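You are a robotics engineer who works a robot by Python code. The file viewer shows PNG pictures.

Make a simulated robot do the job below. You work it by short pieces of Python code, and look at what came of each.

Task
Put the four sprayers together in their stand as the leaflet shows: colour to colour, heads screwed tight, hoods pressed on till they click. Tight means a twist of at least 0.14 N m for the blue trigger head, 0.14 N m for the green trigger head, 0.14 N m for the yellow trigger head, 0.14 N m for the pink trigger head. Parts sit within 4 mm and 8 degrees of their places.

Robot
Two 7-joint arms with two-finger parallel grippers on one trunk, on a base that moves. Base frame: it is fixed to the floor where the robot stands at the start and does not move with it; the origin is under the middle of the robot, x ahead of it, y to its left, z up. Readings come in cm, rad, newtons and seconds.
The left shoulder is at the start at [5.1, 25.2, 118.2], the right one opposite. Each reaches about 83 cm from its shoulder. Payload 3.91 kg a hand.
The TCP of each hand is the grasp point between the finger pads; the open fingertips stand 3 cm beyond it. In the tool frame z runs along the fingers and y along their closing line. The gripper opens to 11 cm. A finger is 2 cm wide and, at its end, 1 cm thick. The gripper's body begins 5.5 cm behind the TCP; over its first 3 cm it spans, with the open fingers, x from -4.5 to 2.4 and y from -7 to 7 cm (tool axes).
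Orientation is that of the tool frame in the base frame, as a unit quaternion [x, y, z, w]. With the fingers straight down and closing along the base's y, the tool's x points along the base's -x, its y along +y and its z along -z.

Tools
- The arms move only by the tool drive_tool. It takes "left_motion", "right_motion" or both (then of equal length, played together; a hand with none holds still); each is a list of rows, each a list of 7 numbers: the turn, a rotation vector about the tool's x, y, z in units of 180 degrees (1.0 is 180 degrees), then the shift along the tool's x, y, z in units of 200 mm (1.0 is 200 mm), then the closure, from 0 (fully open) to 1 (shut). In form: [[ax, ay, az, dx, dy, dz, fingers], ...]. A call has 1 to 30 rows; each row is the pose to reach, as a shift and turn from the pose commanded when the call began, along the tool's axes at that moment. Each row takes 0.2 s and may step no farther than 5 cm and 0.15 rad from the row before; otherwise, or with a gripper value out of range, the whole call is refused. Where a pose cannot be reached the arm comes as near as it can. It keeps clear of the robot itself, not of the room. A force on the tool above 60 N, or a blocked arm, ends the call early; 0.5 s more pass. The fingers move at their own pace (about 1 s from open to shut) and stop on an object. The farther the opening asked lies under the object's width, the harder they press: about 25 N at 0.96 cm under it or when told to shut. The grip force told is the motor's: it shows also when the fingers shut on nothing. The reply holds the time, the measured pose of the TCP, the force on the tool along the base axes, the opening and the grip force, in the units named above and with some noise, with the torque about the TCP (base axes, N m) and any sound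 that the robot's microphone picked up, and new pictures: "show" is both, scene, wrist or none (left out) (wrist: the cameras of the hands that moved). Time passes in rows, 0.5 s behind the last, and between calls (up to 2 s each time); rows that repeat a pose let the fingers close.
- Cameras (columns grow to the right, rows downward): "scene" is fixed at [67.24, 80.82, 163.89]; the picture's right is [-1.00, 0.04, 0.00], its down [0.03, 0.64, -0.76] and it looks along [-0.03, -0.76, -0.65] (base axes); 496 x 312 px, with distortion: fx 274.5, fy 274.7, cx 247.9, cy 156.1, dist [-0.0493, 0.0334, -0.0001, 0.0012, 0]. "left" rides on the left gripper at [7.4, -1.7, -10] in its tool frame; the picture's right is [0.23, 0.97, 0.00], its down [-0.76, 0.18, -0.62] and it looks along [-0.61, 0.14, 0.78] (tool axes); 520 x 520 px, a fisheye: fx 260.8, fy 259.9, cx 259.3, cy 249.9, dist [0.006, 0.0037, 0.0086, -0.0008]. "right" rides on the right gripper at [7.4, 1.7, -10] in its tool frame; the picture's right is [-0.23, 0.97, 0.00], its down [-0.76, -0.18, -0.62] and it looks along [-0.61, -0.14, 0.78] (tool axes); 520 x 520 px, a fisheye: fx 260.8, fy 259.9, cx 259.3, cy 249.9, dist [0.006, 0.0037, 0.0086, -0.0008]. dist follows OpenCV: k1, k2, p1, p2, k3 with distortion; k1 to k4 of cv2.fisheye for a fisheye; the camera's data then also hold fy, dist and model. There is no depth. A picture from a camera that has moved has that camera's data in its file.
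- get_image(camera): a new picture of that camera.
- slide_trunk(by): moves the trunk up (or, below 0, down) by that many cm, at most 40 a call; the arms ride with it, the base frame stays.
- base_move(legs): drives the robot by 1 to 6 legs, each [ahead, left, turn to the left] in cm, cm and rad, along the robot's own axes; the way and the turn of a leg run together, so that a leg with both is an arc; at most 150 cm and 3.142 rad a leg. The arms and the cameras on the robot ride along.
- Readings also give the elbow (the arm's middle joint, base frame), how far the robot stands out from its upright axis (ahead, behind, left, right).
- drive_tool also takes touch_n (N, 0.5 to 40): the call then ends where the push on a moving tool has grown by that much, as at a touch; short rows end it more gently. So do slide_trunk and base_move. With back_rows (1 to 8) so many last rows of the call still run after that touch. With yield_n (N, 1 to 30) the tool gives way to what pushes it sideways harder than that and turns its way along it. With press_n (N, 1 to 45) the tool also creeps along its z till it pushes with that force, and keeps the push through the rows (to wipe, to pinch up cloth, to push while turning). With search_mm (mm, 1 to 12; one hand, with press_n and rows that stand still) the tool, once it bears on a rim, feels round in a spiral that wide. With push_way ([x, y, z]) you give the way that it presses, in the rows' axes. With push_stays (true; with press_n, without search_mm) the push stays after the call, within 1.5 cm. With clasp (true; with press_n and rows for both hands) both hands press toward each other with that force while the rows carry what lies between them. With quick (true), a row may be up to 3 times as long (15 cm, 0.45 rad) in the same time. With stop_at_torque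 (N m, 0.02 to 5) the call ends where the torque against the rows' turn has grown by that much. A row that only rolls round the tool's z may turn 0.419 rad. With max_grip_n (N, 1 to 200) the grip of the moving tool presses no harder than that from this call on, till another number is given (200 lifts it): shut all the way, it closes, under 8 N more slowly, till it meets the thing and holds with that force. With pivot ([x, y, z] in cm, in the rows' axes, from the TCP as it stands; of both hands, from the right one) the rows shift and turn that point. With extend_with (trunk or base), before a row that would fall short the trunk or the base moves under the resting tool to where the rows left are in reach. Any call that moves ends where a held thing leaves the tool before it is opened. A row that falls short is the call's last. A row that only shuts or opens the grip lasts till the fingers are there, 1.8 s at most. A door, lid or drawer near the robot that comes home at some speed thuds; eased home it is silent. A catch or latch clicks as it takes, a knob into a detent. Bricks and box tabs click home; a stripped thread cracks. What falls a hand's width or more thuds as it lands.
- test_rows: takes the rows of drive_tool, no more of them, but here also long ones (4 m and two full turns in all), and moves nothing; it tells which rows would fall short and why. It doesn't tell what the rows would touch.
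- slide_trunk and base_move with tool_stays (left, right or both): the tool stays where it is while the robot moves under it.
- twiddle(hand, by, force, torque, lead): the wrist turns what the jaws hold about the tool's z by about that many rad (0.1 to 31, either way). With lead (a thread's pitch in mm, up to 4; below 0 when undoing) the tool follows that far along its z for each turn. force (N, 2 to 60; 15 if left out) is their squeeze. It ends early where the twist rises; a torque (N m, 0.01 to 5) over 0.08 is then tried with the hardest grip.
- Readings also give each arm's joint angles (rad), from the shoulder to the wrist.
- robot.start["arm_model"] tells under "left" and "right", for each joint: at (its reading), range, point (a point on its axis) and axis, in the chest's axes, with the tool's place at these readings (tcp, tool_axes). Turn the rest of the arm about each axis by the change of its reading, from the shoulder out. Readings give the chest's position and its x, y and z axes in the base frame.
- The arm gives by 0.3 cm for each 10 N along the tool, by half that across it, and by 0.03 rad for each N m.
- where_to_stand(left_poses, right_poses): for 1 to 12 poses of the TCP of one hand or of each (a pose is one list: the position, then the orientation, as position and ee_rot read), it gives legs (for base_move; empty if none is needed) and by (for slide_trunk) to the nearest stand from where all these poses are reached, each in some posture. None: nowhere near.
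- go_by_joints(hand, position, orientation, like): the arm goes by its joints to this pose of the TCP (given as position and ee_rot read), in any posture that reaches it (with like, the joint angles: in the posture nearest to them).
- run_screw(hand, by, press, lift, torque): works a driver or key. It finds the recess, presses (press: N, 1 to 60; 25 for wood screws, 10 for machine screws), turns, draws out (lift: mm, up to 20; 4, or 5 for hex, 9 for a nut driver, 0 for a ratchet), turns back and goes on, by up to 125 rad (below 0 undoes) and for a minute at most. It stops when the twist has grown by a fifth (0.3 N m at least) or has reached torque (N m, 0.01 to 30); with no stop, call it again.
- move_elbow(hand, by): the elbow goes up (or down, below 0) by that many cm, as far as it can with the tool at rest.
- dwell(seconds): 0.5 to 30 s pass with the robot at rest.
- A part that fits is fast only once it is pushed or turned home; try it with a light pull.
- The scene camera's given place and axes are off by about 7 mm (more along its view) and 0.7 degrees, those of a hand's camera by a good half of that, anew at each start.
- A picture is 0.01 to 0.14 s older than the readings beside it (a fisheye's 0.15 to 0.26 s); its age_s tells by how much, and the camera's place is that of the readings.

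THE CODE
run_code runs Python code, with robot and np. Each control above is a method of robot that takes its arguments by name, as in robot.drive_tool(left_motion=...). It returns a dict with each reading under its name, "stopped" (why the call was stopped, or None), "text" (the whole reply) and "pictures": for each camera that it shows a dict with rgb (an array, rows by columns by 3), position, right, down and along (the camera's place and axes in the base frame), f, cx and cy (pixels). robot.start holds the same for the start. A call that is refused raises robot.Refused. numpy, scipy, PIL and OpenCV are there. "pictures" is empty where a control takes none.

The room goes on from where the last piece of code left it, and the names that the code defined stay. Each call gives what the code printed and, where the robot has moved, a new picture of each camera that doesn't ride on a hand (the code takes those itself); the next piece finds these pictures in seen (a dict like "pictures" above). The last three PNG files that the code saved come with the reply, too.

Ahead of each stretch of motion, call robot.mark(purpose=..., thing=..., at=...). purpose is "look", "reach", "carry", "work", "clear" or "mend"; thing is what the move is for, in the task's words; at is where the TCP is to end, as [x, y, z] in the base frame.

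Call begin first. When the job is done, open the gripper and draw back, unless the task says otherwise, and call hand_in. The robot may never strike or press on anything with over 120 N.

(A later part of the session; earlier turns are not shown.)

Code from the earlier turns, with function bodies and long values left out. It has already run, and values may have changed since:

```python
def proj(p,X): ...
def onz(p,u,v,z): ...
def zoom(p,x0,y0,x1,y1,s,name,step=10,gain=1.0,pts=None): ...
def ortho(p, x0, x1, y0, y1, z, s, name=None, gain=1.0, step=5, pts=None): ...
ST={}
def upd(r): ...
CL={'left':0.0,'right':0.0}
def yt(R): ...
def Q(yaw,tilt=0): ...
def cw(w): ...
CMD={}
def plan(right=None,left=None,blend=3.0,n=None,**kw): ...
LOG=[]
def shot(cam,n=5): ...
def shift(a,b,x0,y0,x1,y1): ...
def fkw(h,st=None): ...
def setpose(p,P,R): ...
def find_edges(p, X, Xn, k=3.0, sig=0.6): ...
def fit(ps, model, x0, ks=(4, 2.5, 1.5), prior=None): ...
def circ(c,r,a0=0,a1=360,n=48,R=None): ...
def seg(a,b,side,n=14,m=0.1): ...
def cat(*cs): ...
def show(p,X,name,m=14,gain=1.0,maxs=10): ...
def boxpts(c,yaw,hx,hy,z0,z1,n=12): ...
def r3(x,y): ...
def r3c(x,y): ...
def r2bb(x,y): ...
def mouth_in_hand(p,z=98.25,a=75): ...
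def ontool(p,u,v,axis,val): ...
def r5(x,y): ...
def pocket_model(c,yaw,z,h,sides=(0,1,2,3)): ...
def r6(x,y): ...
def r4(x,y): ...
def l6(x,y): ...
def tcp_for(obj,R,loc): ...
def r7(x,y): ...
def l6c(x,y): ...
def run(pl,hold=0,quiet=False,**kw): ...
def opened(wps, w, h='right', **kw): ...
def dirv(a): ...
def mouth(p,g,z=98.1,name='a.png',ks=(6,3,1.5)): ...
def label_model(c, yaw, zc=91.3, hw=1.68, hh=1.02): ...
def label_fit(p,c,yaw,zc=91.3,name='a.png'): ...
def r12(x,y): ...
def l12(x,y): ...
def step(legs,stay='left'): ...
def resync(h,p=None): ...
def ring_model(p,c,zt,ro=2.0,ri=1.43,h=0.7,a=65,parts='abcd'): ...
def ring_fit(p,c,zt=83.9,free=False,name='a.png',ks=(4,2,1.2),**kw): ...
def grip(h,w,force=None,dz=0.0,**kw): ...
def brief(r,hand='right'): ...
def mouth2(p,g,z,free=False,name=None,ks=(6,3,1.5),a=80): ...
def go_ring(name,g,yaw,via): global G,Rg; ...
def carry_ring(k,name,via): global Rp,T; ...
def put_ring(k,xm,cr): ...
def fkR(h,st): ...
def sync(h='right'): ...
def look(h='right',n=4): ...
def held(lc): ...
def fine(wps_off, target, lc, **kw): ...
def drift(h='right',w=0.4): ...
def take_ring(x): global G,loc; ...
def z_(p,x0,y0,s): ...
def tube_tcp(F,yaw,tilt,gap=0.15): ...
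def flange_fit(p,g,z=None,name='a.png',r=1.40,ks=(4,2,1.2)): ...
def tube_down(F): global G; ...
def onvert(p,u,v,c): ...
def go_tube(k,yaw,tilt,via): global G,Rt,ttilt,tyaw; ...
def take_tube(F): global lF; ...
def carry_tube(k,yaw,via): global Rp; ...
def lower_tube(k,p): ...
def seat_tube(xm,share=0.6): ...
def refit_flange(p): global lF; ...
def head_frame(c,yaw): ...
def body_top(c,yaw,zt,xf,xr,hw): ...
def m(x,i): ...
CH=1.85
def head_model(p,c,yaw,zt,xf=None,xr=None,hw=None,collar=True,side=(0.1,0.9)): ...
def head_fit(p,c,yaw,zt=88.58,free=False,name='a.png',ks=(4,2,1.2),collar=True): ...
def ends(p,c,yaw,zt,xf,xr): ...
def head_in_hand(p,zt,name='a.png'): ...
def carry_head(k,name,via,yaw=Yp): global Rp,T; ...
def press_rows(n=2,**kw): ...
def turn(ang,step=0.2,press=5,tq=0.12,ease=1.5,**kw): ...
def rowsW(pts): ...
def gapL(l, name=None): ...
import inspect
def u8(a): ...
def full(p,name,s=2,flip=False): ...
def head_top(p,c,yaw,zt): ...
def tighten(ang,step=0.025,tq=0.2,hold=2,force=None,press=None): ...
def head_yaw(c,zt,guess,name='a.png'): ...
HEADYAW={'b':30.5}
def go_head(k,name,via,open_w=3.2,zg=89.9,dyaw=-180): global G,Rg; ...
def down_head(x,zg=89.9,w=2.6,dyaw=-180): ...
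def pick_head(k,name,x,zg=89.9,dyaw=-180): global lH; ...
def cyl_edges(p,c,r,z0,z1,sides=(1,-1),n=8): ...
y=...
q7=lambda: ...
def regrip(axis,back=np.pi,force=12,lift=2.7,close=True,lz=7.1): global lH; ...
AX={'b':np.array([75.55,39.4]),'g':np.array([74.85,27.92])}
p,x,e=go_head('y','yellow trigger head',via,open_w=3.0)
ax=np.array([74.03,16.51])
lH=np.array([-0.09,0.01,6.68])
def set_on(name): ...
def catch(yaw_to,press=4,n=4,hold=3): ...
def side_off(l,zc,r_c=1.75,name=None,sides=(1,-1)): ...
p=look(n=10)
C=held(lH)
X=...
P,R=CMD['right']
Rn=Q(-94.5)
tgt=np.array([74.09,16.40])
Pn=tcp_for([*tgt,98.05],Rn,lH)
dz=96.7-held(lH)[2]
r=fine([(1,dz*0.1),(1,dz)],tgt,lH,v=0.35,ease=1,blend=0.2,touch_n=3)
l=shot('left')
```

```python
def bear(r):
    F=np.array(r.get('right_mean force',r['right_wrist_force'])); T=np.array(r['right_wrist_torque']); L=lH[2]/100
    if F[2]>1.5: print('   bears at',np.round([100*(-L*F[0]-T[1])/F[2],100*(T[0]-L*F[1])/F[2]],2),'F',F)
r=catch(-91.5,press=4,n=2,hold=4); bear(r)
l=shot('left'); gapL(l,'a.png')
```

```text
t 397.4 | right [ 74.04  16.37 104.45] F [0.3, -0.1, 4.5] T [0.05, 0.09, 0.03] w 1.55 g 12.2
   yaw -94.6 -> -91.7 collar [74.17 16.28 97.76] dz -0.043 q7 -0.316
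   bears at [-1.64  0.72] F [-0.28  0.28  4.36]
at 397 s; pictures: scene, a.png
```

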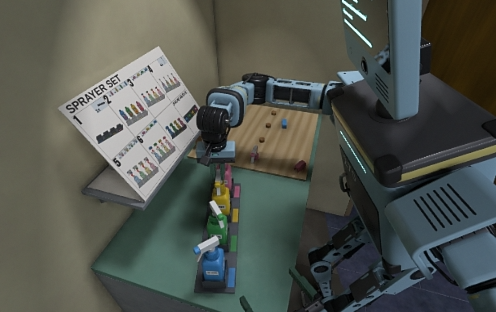

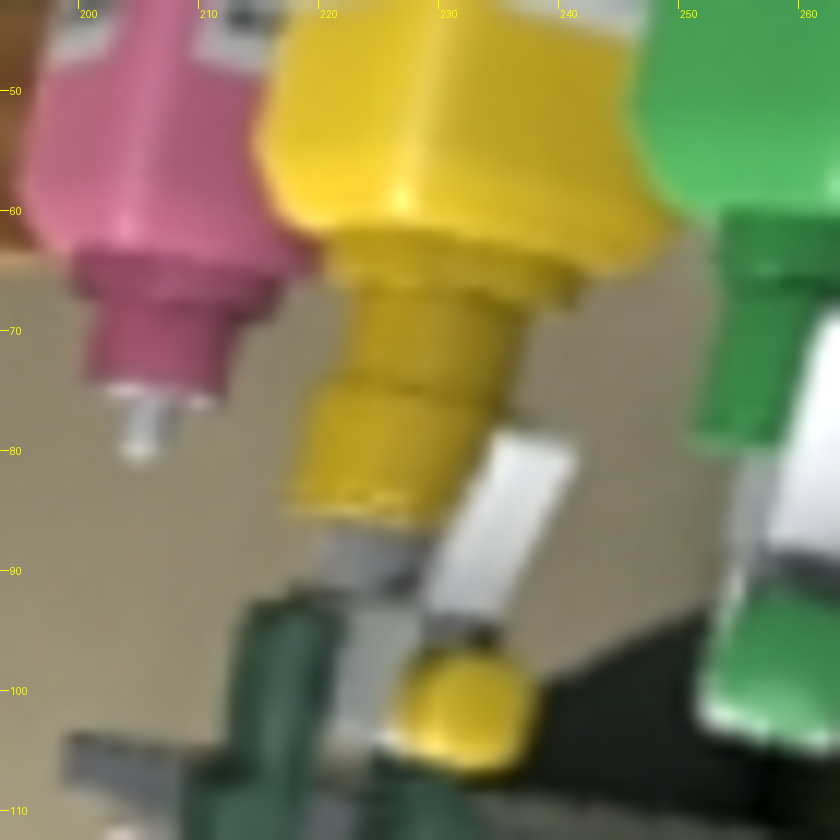

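```python
def rock(shift,amp=0.4,dz=-0.08,end=0.0,n=3):
    P,R=fkR('right',ST); z0=held(lH)[2]
    a=list(np.linspace(0,amp,n+1)[1:])+list(np.linspace(amp,end,n+1)[1:])+[end]*2; s=[min(1,(i+1)/(n+1)) for i in range(len(a))]
    rows=[[0,0,x/np.pi,*(R.inv().apply(np.r_[np.array(shift)*k,dz*k])/20),CL['right']] for x,k in zip(a,s)]
    r=upd(robot.drive_tool(right_motion=rows,pivot=[float(lH[0]),float(lH[1]),0.0])); LOG.append(r); brief(r); sync()
    print('   yaw',round(yt(fkR('right',ST)[1])[0],1),'collar',held(lH).round(2),'dz',round(held(lH)[2]-z0,3),'mean F',r.get('right_mean force')); bear(r); return r
r=rock([-0.15,0.15],amp=0.45,end=0.045)
l=shot('left'); gapL(l,'a.png')
```

```text
t 399.1 | right [ 74.02  16.35 104.34] F [-0.4, -0.1, 0.1] T [0.0, 0.02, 0.03] w 1.55 g 12.1
   yaw -94.3 collar [73.98 16.32 97.49] dz -0.269 mean F [-0.47, -0.3, -0.08]
at 399 s; pictures: scene, a.png
```

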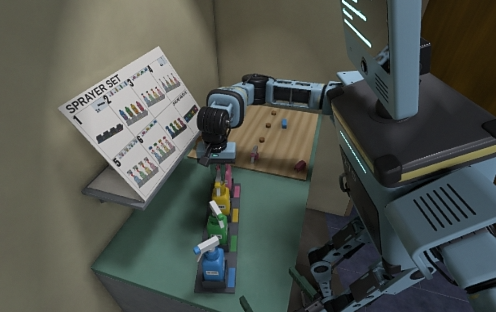

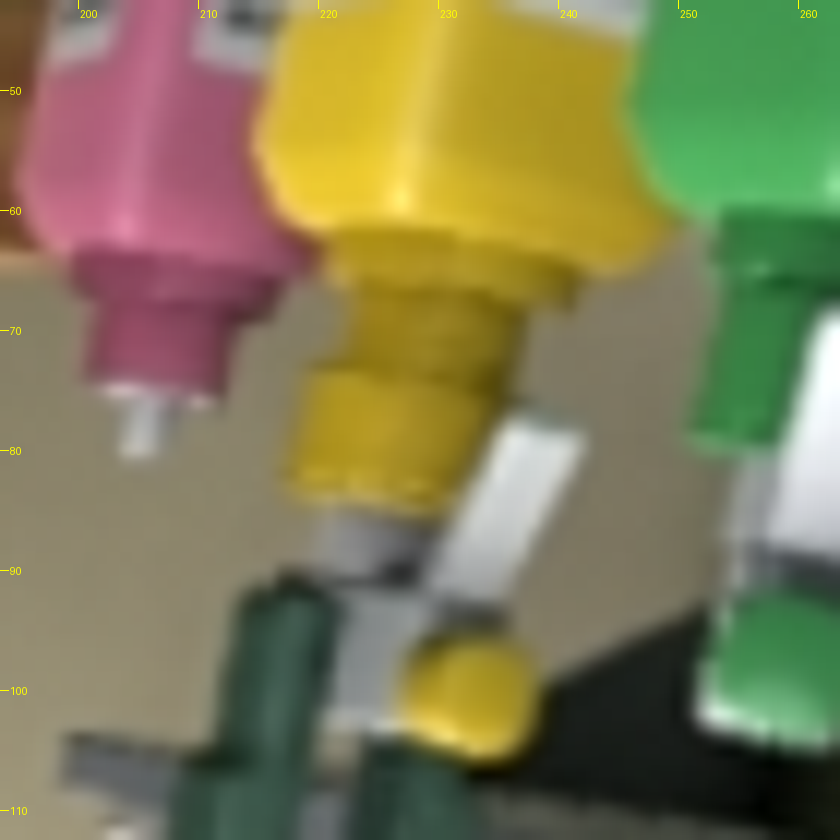

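```python
ax=np.array([74.02,16.40])
r=press_rows(n=5,press_n=4); sync(); print('collar',held(lH).round(2),'yaw',yt(fkR('right',ST)[1]))
START={'y':yt(fkR('right',ST)[1])[0]+180}
if held(lH)[2]<97.1:
    r=turn(2.88-q7(),step=0.3,press=4,tq=0.12)
l=shot('left'); gapL(l,'a.png')
```

```text
t 400.3 | right [ 73.99  16.33 103.42] F [-0.4, 0.1, 1.9] T [-0.04, 0.01, 0.04] w 1.55 g 12.3
collar [74.05 16.41 96.88] yaw (np.float64(-94.32180700834414), np.float64(-0.17833566150565294))
t 403.2 | right [ 74.03  16.31 103.47] F [1.4, 1.5, 3.2] T [0.11, -0.11, 0.04] w 1.55 g 11.7
   yaw -94.3 -> 85.7 collar [74.03 16.41 96.74] dz -0.147 q7 2.871
at 403 s; pictures: scene, a.png
```

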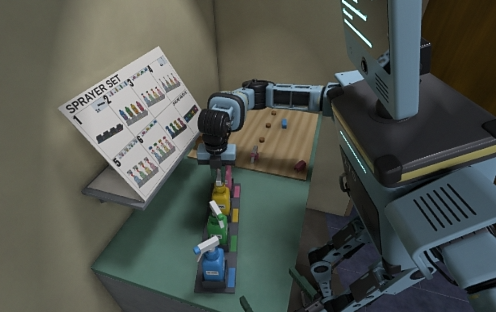

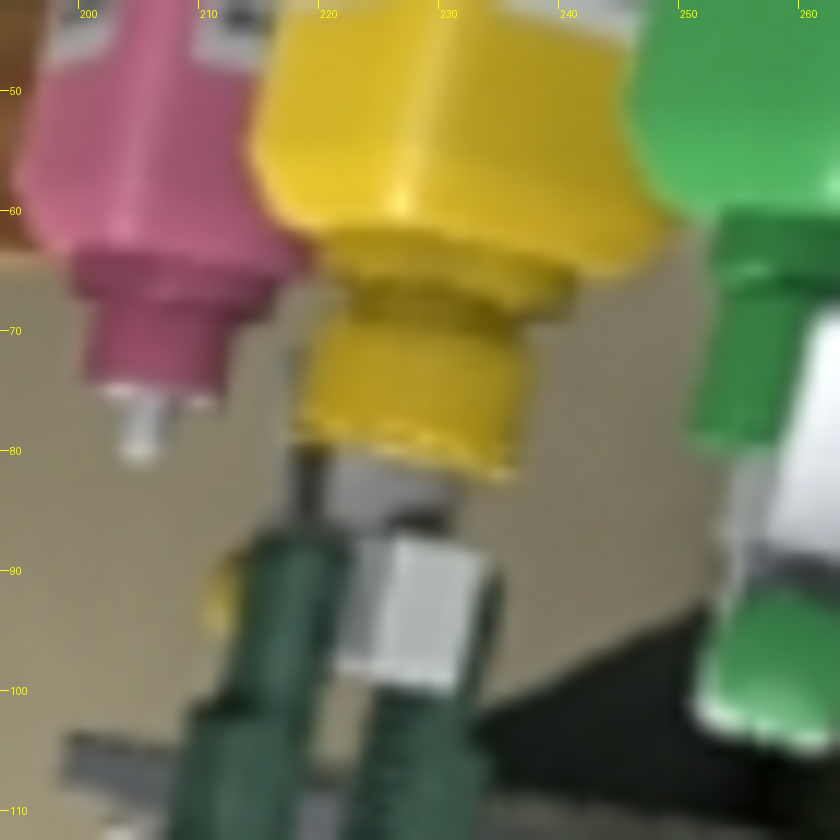

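```python
def screw_rest(lz=7.0):
    r=regrip(ax,back=5.75,lz=lz)
    if not r or r['right_width']>1.7: return
    r=turn(2.88-q7(),step=0.3,press=3,tq=0.12)
    if r['stopped']: return
    r=regrip(ax,back=5.75,lz=lz)
    if not r or r['right_width']>1.7: return
    r=turn(4.0,step=0.15,press=3,tq=0.09)
screw_rest()
l=shot('left'); gapL(l,'a.png')
x=head_yaw(ax,101.45,yt(fkR('right',ST)[1])[0]+180,name='b.png')
```

```text
t 410.4 | right [ 74.01  16.32 103.54] F [0.6, -0.1, 0.0] T [0.02, -0.02, 0.01] w 1.55 g 12.9
   yaw [55.   0.2] q7 -2.873 tcp [ 74.13  16.47 103.57] lH [0.   0.   6.83]
t 415.0 | right [ 73.99  16.43 103.26] F [1.1, 0.0, 2.3] T [0.04, 0.01, 0.06] w 1.55 g 11.6
   yaw 55.0 -> 85.4 collar [74.19 16.43 96.47] dz -0.265 q7 2.857
t 421.7 | right [ 73.92  16.4  103.44] F [0.4, -0.5, 0.0] T [0.0, 0.03, -0.02] w 1.55 g 11.6
   yaw [54.9  0.1] q7 -2.869 tcp [ 74.03  16.5  103.42] lH [0.   0.   6.95]
t 425.9 | right [ 73.98  16.4  103.3 ] F [0.9, 0.3, 0.8] T [0.01, -0.03, -0.11] w 1.55 g 12.7
   >> stopped in row 19 (right hand): the torque grew by the amount asked; the commanded pose is now the measured one
   yaw 54.9 -> -79.2 collar [74.1  16.43 96.3 ] dz -0.17 q7 -0.532
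head now [ 74.16  16.17 103.18] 0.18
at 426 s; pictures: scene, a.png, b.png
```

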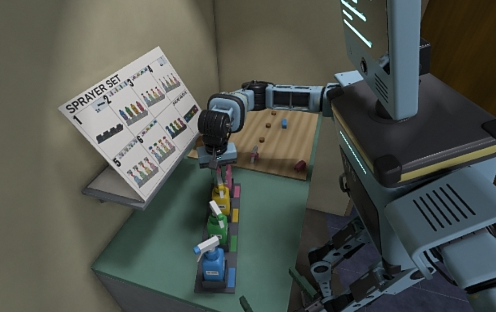

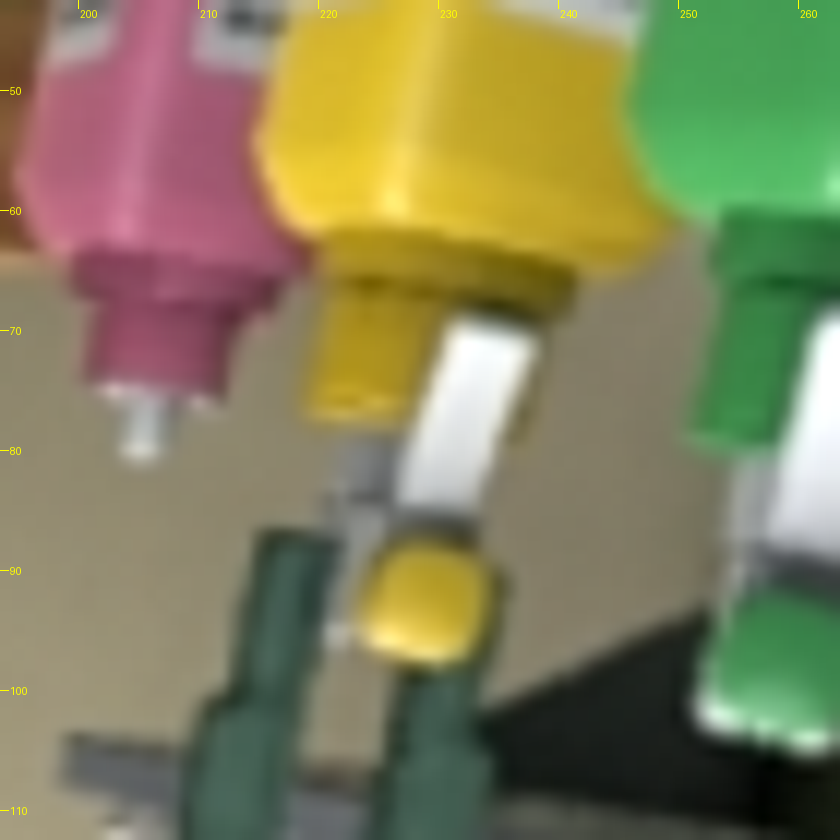

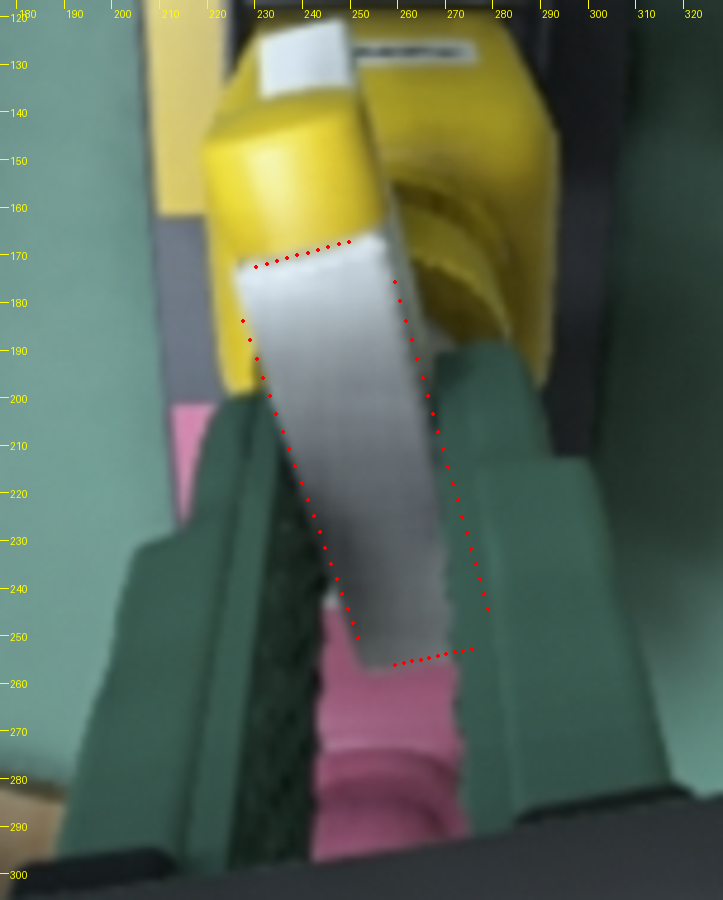

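```python
r=tighten(0.16,step=0.025,tq=0.32,force=20)
x=head_yaw(ax,101.45,yt(fkR('right',ST)[1])[0]+180,name=None)
```

```text
t 428.6 | right [ 74.    16.44 103.33] F [0.2, 0.2, 0.6] T [0.02, 0.04, 0.21] w 1.47 g 24.4
   yaw -79.2 -> -87.7 collar [74.05 16.55 96.3 ] q7 -0.377
head now [74.1  16.29 95.04] 0.22
at 429 s; pictures: scene
```

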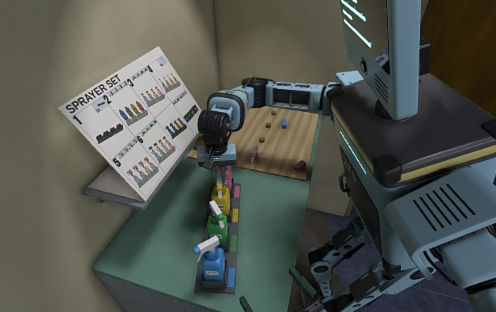

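```python
p=look(n=10); full(p,'c.png')
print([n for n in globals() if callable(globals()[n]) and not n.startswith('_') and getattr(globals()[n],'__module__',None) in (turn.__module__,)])
zoom(p,190,80,330,210,7,'a.png',gain=1.6)
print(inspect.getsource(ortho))
```

```text
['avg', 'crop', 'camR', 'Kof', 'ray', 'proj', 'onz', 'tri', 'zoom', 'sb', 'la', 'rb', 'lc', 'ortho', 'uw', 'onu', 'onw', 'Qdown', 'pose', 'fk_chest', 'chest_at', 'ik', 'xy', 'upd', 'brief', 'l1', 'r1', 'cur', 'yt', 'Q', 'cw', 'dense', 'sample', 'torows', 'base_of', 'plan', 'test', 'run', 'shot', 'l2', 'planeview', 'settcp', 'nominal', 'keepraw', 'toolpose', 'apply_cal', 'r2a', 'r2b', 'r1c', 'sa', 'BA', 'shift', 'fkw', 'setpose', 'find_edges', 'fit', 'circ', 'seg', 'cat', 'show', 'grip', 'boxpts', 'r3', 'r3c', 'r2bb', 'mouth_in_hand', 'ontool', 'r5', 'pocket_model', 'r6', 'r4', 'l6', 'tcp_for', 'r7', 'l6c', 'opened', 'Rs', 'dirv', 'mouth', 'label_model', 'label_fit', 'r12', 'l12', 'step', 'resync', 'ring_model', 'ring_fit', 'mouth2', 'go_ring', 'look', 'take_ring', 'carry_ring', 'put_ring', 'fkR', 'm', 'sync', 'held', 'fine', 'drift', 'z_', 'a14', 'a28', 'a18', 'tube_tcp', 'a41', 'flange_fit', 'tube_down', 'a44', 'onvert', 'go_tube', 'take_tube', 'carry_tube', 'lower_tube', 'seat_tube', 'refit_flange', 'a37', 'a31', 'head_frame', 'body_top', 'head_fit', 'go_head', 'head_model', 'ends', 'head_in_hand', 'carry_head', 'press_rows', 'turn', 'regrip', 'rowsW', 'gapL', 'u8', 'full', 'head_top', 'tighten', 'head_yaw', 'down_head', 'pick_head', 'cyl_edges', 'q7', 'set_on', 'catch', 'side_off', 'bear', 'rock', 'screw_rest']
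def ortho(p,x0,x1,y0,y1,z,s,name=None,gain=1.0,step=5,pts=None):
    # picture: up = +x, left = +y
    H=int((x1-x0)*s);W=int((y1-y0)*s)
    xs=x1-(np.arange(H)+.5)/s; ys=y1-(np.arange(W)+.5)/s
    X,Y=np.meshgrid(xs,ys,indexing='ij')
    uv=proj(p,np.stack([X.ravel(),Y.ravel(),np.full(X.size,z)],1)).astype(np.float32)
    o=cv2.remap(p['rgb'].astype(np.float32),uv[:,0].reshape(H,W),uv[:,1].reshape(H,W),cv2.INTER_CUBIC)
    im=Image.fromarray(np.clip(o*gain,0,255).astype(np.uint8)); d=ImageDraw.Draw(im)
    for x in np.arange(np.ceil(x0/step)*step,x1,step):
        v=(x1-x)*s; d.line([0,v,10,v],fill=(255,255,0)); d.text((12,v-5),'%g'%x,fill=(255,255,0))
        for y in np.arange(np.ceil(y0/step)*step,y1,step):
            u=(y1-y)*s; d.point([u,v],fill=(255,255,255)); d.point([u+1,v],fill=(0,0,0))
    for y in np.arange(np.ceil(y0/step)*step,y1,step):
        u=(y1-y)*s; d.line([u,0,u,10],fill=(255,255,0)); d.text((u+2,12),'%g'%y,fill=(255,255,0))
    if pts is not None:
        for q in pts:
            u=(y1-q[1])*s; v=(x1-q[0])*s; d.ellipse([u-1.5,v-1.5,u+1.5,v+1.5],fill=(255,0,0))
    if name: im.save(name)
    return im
at 429 s; pictures: c.png, a.png
```

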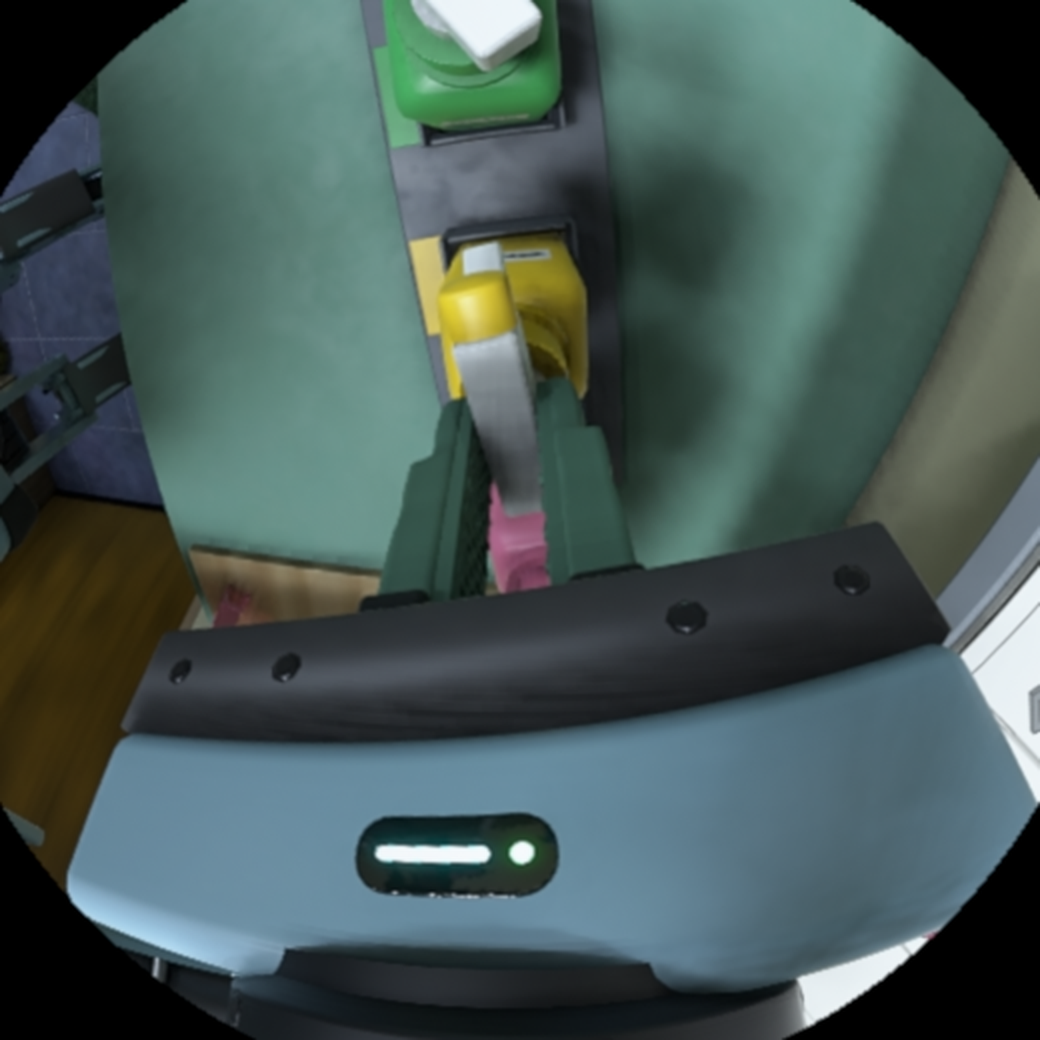

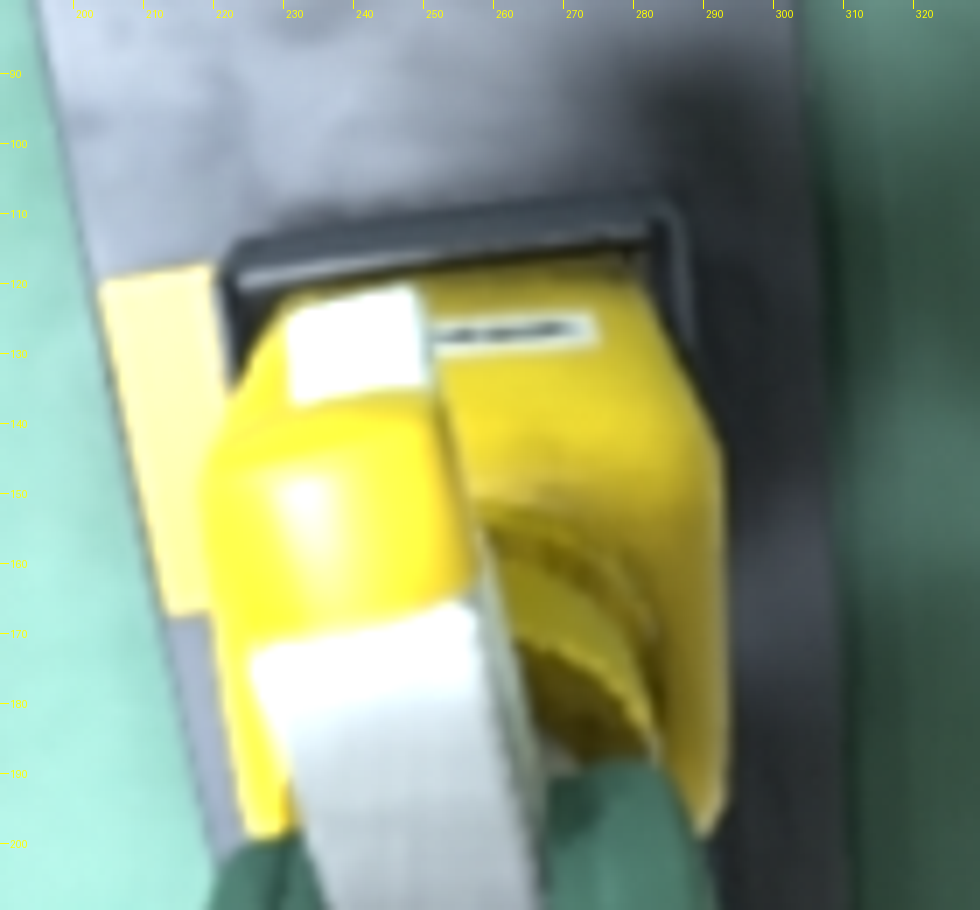

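```python
def edge_dir(p,a,b,z,k=2.0,n=20):
    # direction (deg) and line of a straight edge between pixels a and b, lying at height z
    A,Bq=onz(p,a,z),onz(p,b,z); A=np.array(A).ravel(); Bq=np.array(Bq).ravel(); d=Bq-A; nrm=np.array([-d[1],d[0],0])/np.linalg.norm(d)
    y,e=fit(p,lambda y,i:seg(A+y[0]*nrm,Bq+y[1]*nrm,nrm,n,0.02),[0,0],ks=(k,1.2)); A2,B2=A+y[0]*nrm,Bq+y[1]*nrm; d=B2-A2
    return round(float(np.degrees(np.arctan2(d[1],d[0]))%180),2),round(e,2),A2.round(2),B2.round(2)
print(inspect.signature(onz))
print('stand L',edge_dir(p,(195.5,82),(217,196),83.0))
print('stand R',edge_dir(p,(304.5,85),(311,205),83.0))
print('bottle R',edge_dir(p,(293,150),(293.7,190),93.5))
print('bottle L',edge_dir(p,(219.8,168),(224,196),93.5))
print('label',edge_dir(p,(253,130.5),(274,128.8),92))
print('pocket',edge_dir(p,(226,120.5),(280,113.5),87))
print('head L',edge_dir(p,(226.5,176),(232,193),101.5),edge_dir(p,(227,178),(250,250),101.5))
print('head front',edge_dir(p,(229,171),(254,165),101.5))
```

```text
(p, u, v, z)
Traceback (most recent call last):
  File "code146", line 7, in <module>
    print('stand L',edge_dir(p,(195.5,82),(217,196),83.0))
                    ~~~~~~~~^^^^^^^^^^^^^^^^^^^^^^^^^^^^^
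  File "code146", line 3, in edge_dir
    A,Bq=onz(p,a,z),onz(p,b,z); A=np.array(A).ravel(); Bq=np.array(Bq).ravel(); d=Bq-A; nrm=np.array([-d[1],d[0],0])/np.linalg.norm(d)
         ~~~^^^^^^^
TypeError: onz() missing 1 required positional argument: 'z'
at 429 s; pictures: none, as the robot has not moved
```

```python
def edge_dir(p,a,b,z,k=2.0,n=20):
    A,Bq=onz(p,*a,z),onz(p,*b,z); A=np.array(A).ravel(); Bq=np.array(Bq).ravel(); d=Bq-A; nrm=np.array([-d[1],d[0],0])/np.linalg.norm(d)
    y,e=fit(p,lambda y,i:seg(A+y[0]*nrm,Bq+y[1]*nrm,nrm,n,0.02),[0,0],ks=(k,1.2)); A2,B2=A+y[0]*nrm,Bq+y[1]*nrm; d=B2-A2
    return round(float(np.degrees(np.arctan2(d[1],d[0]))%180),2),round(e,2),A2.round(2),B2.round(2)
print('stand L',edge_dir(p,(195.5,82),(217,196),83.0))
print('stand R',edge_dir(p,(304.5,85),(311,205),83.0))
print('bottle R',edge_dir(p,(293,150),(293.7,190),93.5))
print('bottle L',edge_dir(p,(219.8,168),(224,196),93.5))
print('label',edge_dir(p,(253,130.5),(274,128.8),92))
print('pocket',edge_dir(p,(226,120.5),(280,113.5),87))
print('head L',edge_dir(p,(226.5,176),(232,193),101.5),edge_dir(p,(227,178),(250,250),101.5))
print('head front',edge_dir(p,(229,171),(254,165),101.5))
```

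```text
stand L (86.89, 0.1, array([68.9 , 24.42, 83.  ]), array([68.11,  9.89, 83.  ]))
stand R (86.72, 0.12, array([80.37, 21.8 , 83.  ]), array([79.48,  6.36, 83.  ]))
bottle R (83.79, 0.03, array([77.14, 17.54, 93.5 ]), array([76.77, 14.07, 93.5 ]))
bottle L (83.65, 0.17, array([71.26, 17.12, 93.5 ]), array([70.98, 14.6 , 93.5 ]))
label (174.12, 0.1, array([74.32, 19.24, 92.  ]), array([75.99, 19.07, 92.  ]))
pocket (177.09, 0.11, array([71.69, 19.79, 87.  ]), array([76.98, 19.52, 87.  ]))
head L (94.57, 0.04, array([ 73.06,  19.33, 101.5 ]), array([ 73.13,  18.39, 101.5 ])) (93.18, 0.13, array([ 73.07,  19.22, 101.5 ]), array([ 73.32,  14.7 , 101.5 ]))
head front (2.8, 0.15, array([ 73.3 ,  19.53, 101.5 ]), array([ 74.51,  19.59, 101.5 ]))
at 429 s; pictures: none, as the robot has not moved
```

```python
r=tighten(0.07,step=0.018,tq=0.11,hold=2)
p=look(n=8); print('head L',edge_dir(p,(227,178),(250,250),101.5),'front',edge_dir(p,(229,171),(254,165),101.5)[0])
```

```text
t 430.7 | right [ 74.02  16.4  103.35] F [0.7, 1.3, -0.7] T [-0.02, 0.02, 0.2] w 1.48 g 25.6
   yaw -87.7 -> -91.4 collar [74.04 16.55 96.36] q7 -0.314
head L (89.37, 0.17, array([ 73.24,  19.27, 101.5 ]), array([ 73.19,  14.72, 101.5 ])) front 179.12
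at 431 s; pictures: scene
```

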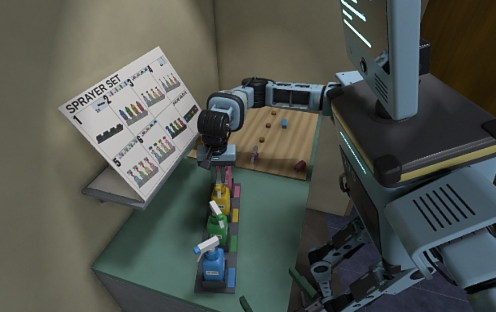

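```python
print(r['text'][-420:])
zoom(p,180,70,330,210,6,'a.png',gain=1.6)
def edge_w(p,A,Bq,k=3.0,n=20):
    A=np.array(A,float);Bq=np.array(Bq,float); d=Bq-A; nrm=np.array([-d[1],d[0],0])/np.linalg.norm(d)
    y,e=fit(p,lambda y,i:seg(A+y[0]*nrm,Bq+y[1]*nrm,nrm,n,0.02),[0,0],ks=(k,1.5,1.2)); A2,B2=A+y[0]*nrm,Bq+y[1]*nrm; d=B2-A2
    return round(float(np.degrees(np.arctan2(d[1],d[0]))%180),2),round(e,2),A2.round(2),B2.round(2)
print('stand L',edge_w(p,[68.9,24.42,83],[68.11,9.89,83]))
print('stand R',edge_w(p,[80.37,21.8,83],[79.48,6.36,83]))
print('bottle R',edge_w(p,[77.14,17.54,93.5],[76.77,14.07,93.5]))
print('bottle L',edge_w(p,[71.26,17.12,93.5],[70.98,14.6,93.5]))
print('pocket',edge_w(p,[71.69,19.79,87],[76.98,19.52,87],k=1.5))
```

```text
1.843, 0.508, -1.365, 1.702, -1.628, 1.742, -0.314]
right_elbow: [61.07, -11.12, 117.29]
right joints allow a turn about the tool's z of: [3.316, -2.618]
trunk travel left (down, up): [-45.0, 6.4]
robot x, y, heading: [23.8, 25.87, 0.053]
stands out: [55.3, 28.0, 65.1, 45.8]
chest position: [26.84, 26.06, 119.98]
chest axes: [[0.9348, 0.0488, -0.3518], [-0.0521, 0.9986, 0.0], [0.3513, 0.0183, 0.9361]]
stops so far: 1
stand L (88.26, 0.34, array([68.75, 24.43, 83.  ]), array([68.31,  9.88, 83.  ]))
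stand R (86.43, 0.12, array([80.35, 21.8 , 83.  ]), array([79.39,  6.37, 83.  ]))
bottle R (83.93, 0.09, array([77.09, 17.55, 93.5 ]), array([76.72, 14.08, 93.5 ]))
bottle L (83.18, 0.09, array([71.21, 17.13, 93.5 ]), array([70.91, 14.61, 93.5 ]))
pocket (176.72, 0.13, array([71.69, 19.79, 87.  ]), array([76.98, 19.49, 87.  ]))
at 431 s; pictures: a.png
```

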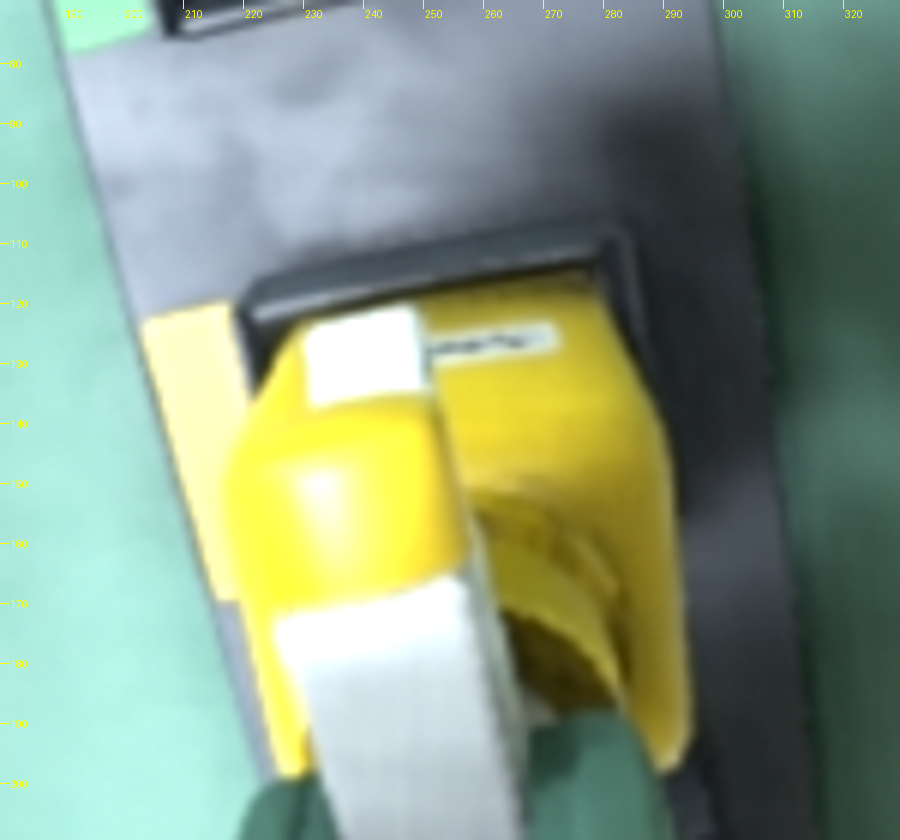

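```python
HEADYAW['y']=89.3; AX['y']=np.array([74.06,16.42])
def hop(axis,roll,z,force=20,lift=2.9,zc=96.1,wide=3.0):
    # let go, lift, travel while rolling by `roll` (CW +), come down and shut
    global lH
    P,R=fkR('right',ST); A=np.r_[axis[:2],z]; u0=P+[0,0,lift]; u1=np.r_[axis[:2],u0[2]]
    def row(Pw,a,c): return [0,0,a/np.pi,*(R.inv().apply(np.array(Pw)-P)/20),c]
    rows=[row(P,0,cw(3.0))]
    for s,w in((.25,3.6),(.7,4.2),(1,4.4)): rows.append(row(P+s*(u0-P),0,cw(w)))
    n=int(np.ceil(max(abs(roll)/0.38,np.linalg.norm(u1-u0)/3.5)+1.5)); t=np.arange(n)+.5; v=np.minimum(1,np.minimum(t,n-t)/1.5); ss=np.cumsum(v)/v.sum()
    for s in ss: rows.append(row(u0+s*(u1-u0),s*roll,cw(4.4)))
    for s,w in((.2,4.2),(.6,3.8),(.9,3.2),(1,wide)): rows.append(row(u1+s*(A-u1),roll,cw(w)))
    t=robot.test_rows(right_motion=rows)
    if 'every row' not in t['text']: print(t['text']); return None
    r=upd(robot.drive_tool(right_motion=rows+[rows[-1]],max_grip_n=force)); LOG.append(r); CL['right']=rows[-1][6]; sync(); brief(r)
    P,R=fkR('right',ST); lH=np.array([0,0,P[2]-zc]); print('   yaw',np.round(yt(R),1),'q7',q7(),'tcp',P.round(2),'lH',lH.round(2))
    return r
ax=AX['g']; y0=yt(fkR('right',ST)[1])[0]
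robot.mark(purpose='mend',thing='green trigger head',at=[*ax,103.2])
r=hop(ax,np.radians(y0-(117.5-360)),103.2)
p=look(); zoom(p,180,100,330,280,5,'b.png',gain=1.1)
y,e=fit(p,lambda y,i:head_top(p,y[:2],y[2],101.45),[*ax,117.5],ks=(5,2.5,1.3)); print(y,e); show(p,head_top(p,y[:2],y[2],101.45)[0],'a.png',m=50)
```

```text
Traceback (most recent call last):
  File "code150", line 19, in <module>
    r=hop(ax,np.radians(y0-(117.5-360)),103.2)
  File "code150", line 14, in hop
    r=upd(robot.drive_tool(right_motion=rows+[rows[-1]],max_grip_n=force)); LOG.append(r); CL['right']=rows[-1][6]; sync(); brief(r)
          ~~~~~~~~~~~~~~~~^^^^^^^^^^^^^^^^^^^^^^^^^^^^^^^^^^^^^^^^^^^^^^^
Refused: row 6 steps farther than a row can; nothing moved
at 431 s; pictures: scene
```

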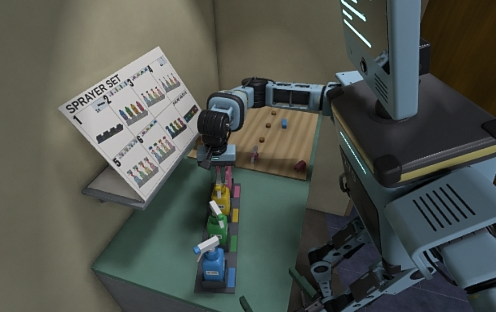

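```python
def hop(axis,roll,z,force=20,lift=2.9,zc=96.1,wide=3.0):
    global lH
    P,R=fkR('right',ST); A=np.r_[axis[:2],z]; u0=P+[0,0,lift]; u1=np.r_[axis[:2],u0[2]]; sg=np.sign(roll)
    def row(Pw,a,c): return [0,0,a/np.pi,*(R.inv().apply(np.array(Pw)-P)/20),c]
    rows=[row(P,0,cw(3.0))]
    for s,w in((.25,3.6),(.7,4.2),(1,4.4)): rows.append(row(P+s*(u0-P),0,cw(w)))
    n=int(np.ceil(np.linalg.norm(u1-u0)/3.0+1.5)); t=np.arange(n)+.5; v=np.minimum(1,np.minimum(t,n-t)/1.5); ss=np.cumsum(v)/v.sum()
    a1=sg*min(abs(roll),0.145*n)
    for i,s in enumerate(ss): rows.append(row(u0+s*(u1-u0),a1*(i+1)/n,cw(4.4)))
    rest=roll-a1
    if abs(rest)>1e-3:
        m=int(np.ceil(abs(rest)/0.39+0.5)); v=np.r_[np.ones(m-1),0.5]
        for s in np.cumsum(v)/v.sum(): rows.append(row(u1,a1+s*rest,cw(4.4)))
    for s,w in((.2,4.2),(.6,3.8),(.9,3.2),(1,wide)): rows.append(row(u1+s*(A-u1),roll,cw(w)))
    t=robot.test_rows(right_motion=rows)
    if 'every row' not in t['text']: print(t['text']); return None
    r=upd(robot.drive_tool(right_motion=rows+[rows[-1]],max_grip_n=force)); LOG.append(r); CL['right']=rows[-1][6]; sync(); brief(r)
    P,R=fkR('right',ST); lH=np.array([0,0,P[2]-zc]); print('   yaw',np.round(yt(R),1),'q7',q7(),'tcp',P.round(2),'lH',lH.round(2))
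    return r
r=hop(ax,np.radians(y0-(117.5-360)),103.2)
p=look(); zoom(p,180,100,330,280,5,'b.png',gain=1.1)
y,e=fit(p,lambda y,i:head_top(p,y[:2],y[2],101.45),[*ax,117.5],ks=(5,2.5,1.3)); print(y,e); show(p,head_top(p,y[:2],y[2],101.45)[0],'a.png',m=50)
```

```text
t 435.6 | right [ 74.78  27.72 103.38] F [0.0, 0.5, 0.8] T [0.0, 0.05, 0.0] w 2.99 g 0.0
   yaw [116.9   0. ] q7 2.391 tcp [ 74.75  27.83 103.41] lH [0.   0.   7.31]
[ 74.74507097  28.25736246 118.04186704] 0.3607609491100388
at 436 s; pictures: scene, b.png, a.png
```

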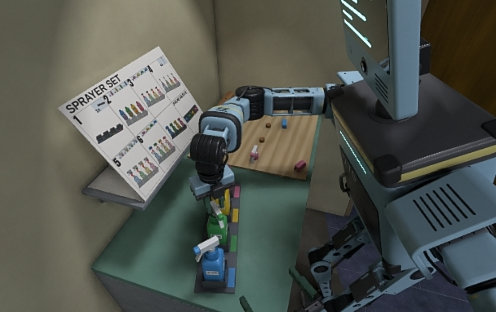

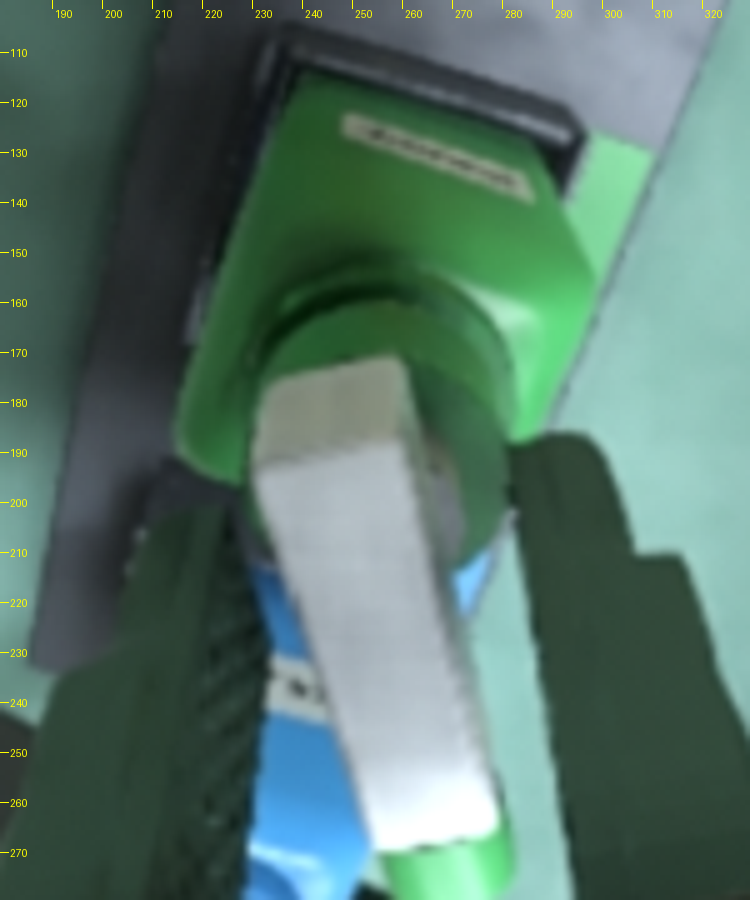

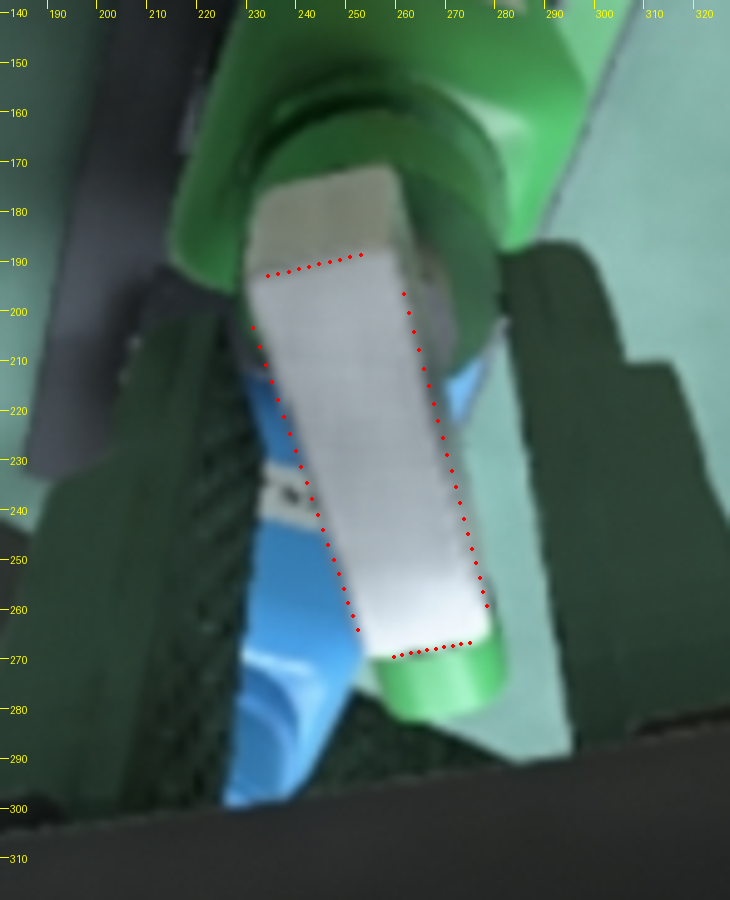

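```python
y,e=fit(p,lambda y,i:head_top(p,y[:2],y[2],y[3]),[*y,101.45],ks=(2,1.3)); print(y.round(2),e)
ax=np.array([74.87,28.05])
def close_at(axis,z,force,zc):
    global lH
    P,R=fkR('right',ST); corr=np.r_[axis[:2],z]-P
    r=upd(robot.drive_tool(right_motion=[[0,0,0,*(R.inv().apply(corr)/20),1.0]],max_grip_n=force)); LOG.append(r); CL['right']=1.0; sync(); brief(r)
    P,R=fkR('right',ST); lH=np.array([0,0,P[2]-zc]); print('   tcp',P.round(2),'lH',lH.round(2)); return r
def unturn(ang,step=0.3,pitch=0.3,ease=1.5,tq=0.45,extra=0.0):
    n=int(np.ceil(abs(ang)/step+ease)); t=np.arange(n)+.5; v=np.minimum(1,np.minimum(t,n-t)/ease); a=np.cumsum(v)/v.sum()*ang
    z0=held(lH)[2]; y0=yt(fkR('right',ST)[1])[0]
    rows=[[0,0,-x/np.pi,0,0,-(pitch*x/(2*np.pi)+extra*x/ang)/20,CL['right']] for x in a]
    r=upd(robot.drive_tool(right_motion=rows,stop_at_torque=tq)); LOG.append(r); brief(r); sync()
    print('   yaw',round(y0,1),'->',round(yt(fkR('right',ST)[1])[0],1),'collar',held(lH).round(2),'dz',round(held(lH)[2]-z0,3),'q7',q7()); return r
r=close_at(ax,103.2,20,96.13)
if r['right_width']<1.7: r=unturn(q7()+2.88,ease=3)
l=shot('left'); gapL(l,'a.png')
```

```text
[ 74.72  28.34 118.07 101.32] 0.28858574721313024
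t 436.5 | right [ 75.    27.87 103.11] F [-0.4, -0.1, -0.1] T [-0.03, -0.01, 0.0] w 1.53 g 19.1
   tcp [ 75.03  28.02 103.19] lH [0.   0.   7.06]
t 441.0 | right [ 74.91  27.89 103.35] F [-2.0, -0.1, 0.1] T [0.03, 0.29, -0.01] w 1.53 g 18.6
   yaw 116.8 -> 58.4 collar [75.03 28.09 96.39] dz 0.262 q7 -2.883
at 441 s; pictures: scene, a.png
```

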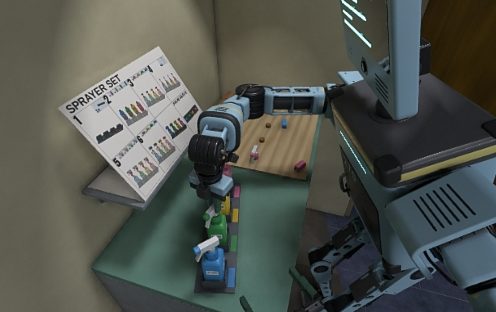

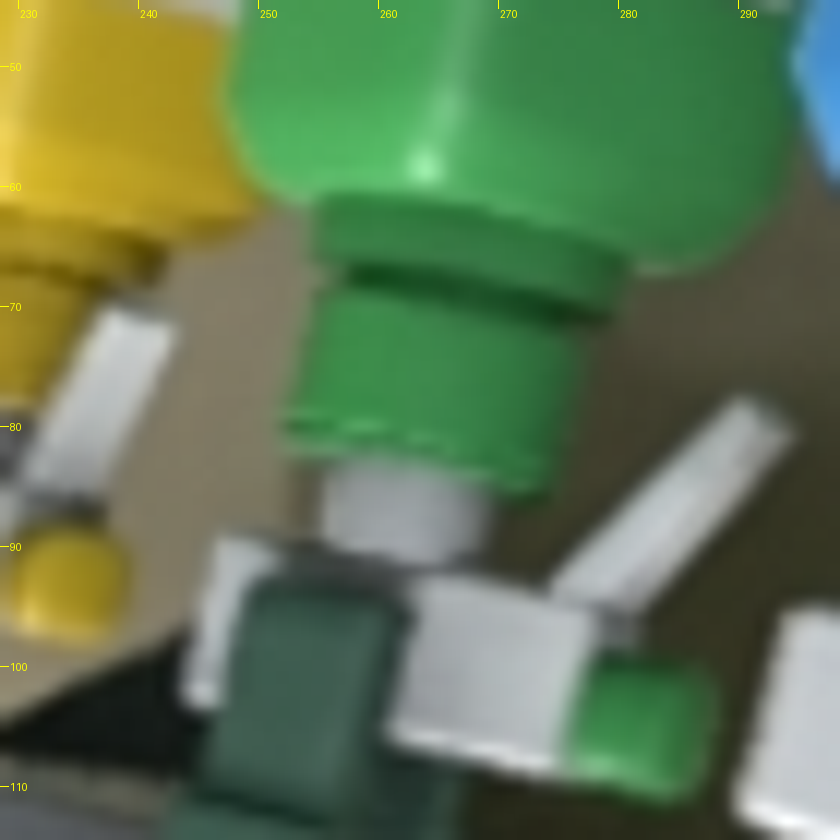

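```python
def regrip(axis,back=np.pi,force=12,lift=2.7,close=True,lz=7.1):
    global lH
    P,R=fkR('right',ST); zc=held(lH)[2]; z1=zc+lz; sg=np.sign(back); back=abs(back)
    def row(Pw,a,c): return [0,0,-sg*a/np.pi,*(R.inv().apply(np.array(Pw)-P)/20),c]
    A=np.r_[axis[:2],z1]; up=A+[0,0,lift]; rows=[row(P,0,cw(3.0))]
    for s,a,w in((.25,0,3.6),(.7,0,4.2),(1,0.1,4.4)): rows.append(row(P+s*(up-P),a,cw(w)))
    n=int(np.ceil((back-0.2)/0.39))
    for a in np.linspace(0.1,back-0.1,n+1)[1:]: rows.append(row(up,a,cw(4.4)))
    wide=abs(np.sin(back))>0.15
    for s,w in (((.2,4.4),(.6,4.2),(.9,3.8),(1,3.4)) if wide else ((.2,4.0),(.6,3.4),(.9,3.0),(1,2.8))): rows.append(row(up+s*(A-up),back,cw(w)))
    if close: rows.append(row(A,back,1.0))
    t=robot.test_rows(right_motion=rows)
    if 'every row' not in t['text']: print(t['text']); return None
    r=upd(robot.drive_tool(right_motion=rows,max_grip_n=force)); LOG.append(r); CL['right']=rows[-1][6]; sync(); brief(r)
    P,R=fkR('right',ST); lH=np.array([0,0,P[2]-zc]); print('   yaw',np.round(yt(R),1),'q7',r['right_joint angles'][6],'tcp',P.round(2),'lH',lH.round(2))
    return r
ax=np.array([74.85,28.0])
r=regrip(ax,back=-5.75,lz=7.05)
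if r and r['right_width']<1.7: r=unturn(q7()+2.88,tq=0.2)
l=shot('left'); gapL(l,'a.png')
```

```text
t 448.1 | right [ 74.73  27.69 103.32] F [0.3, 0.2, 2.1] T [-0.02, 0.03, 0.02] w 1.53 g 11.5
   yaw [89.1  0.1] q7 2.876 tcp [ 74.65  27.87 103.18] lH [0.   0.   6.79]
t 452.8 | right [ 74.89  27.83 103.64] F [-1.1, 0.0, 0.1] T [-0.05, 0.15, -0.1] w 1.53 g 11.7
   yaw 89.1 -> 58.9 collar [74.75 27.93 96.71] dz 0.318 q7 -2.883
at 453 s; pictures: scene, a.png
```

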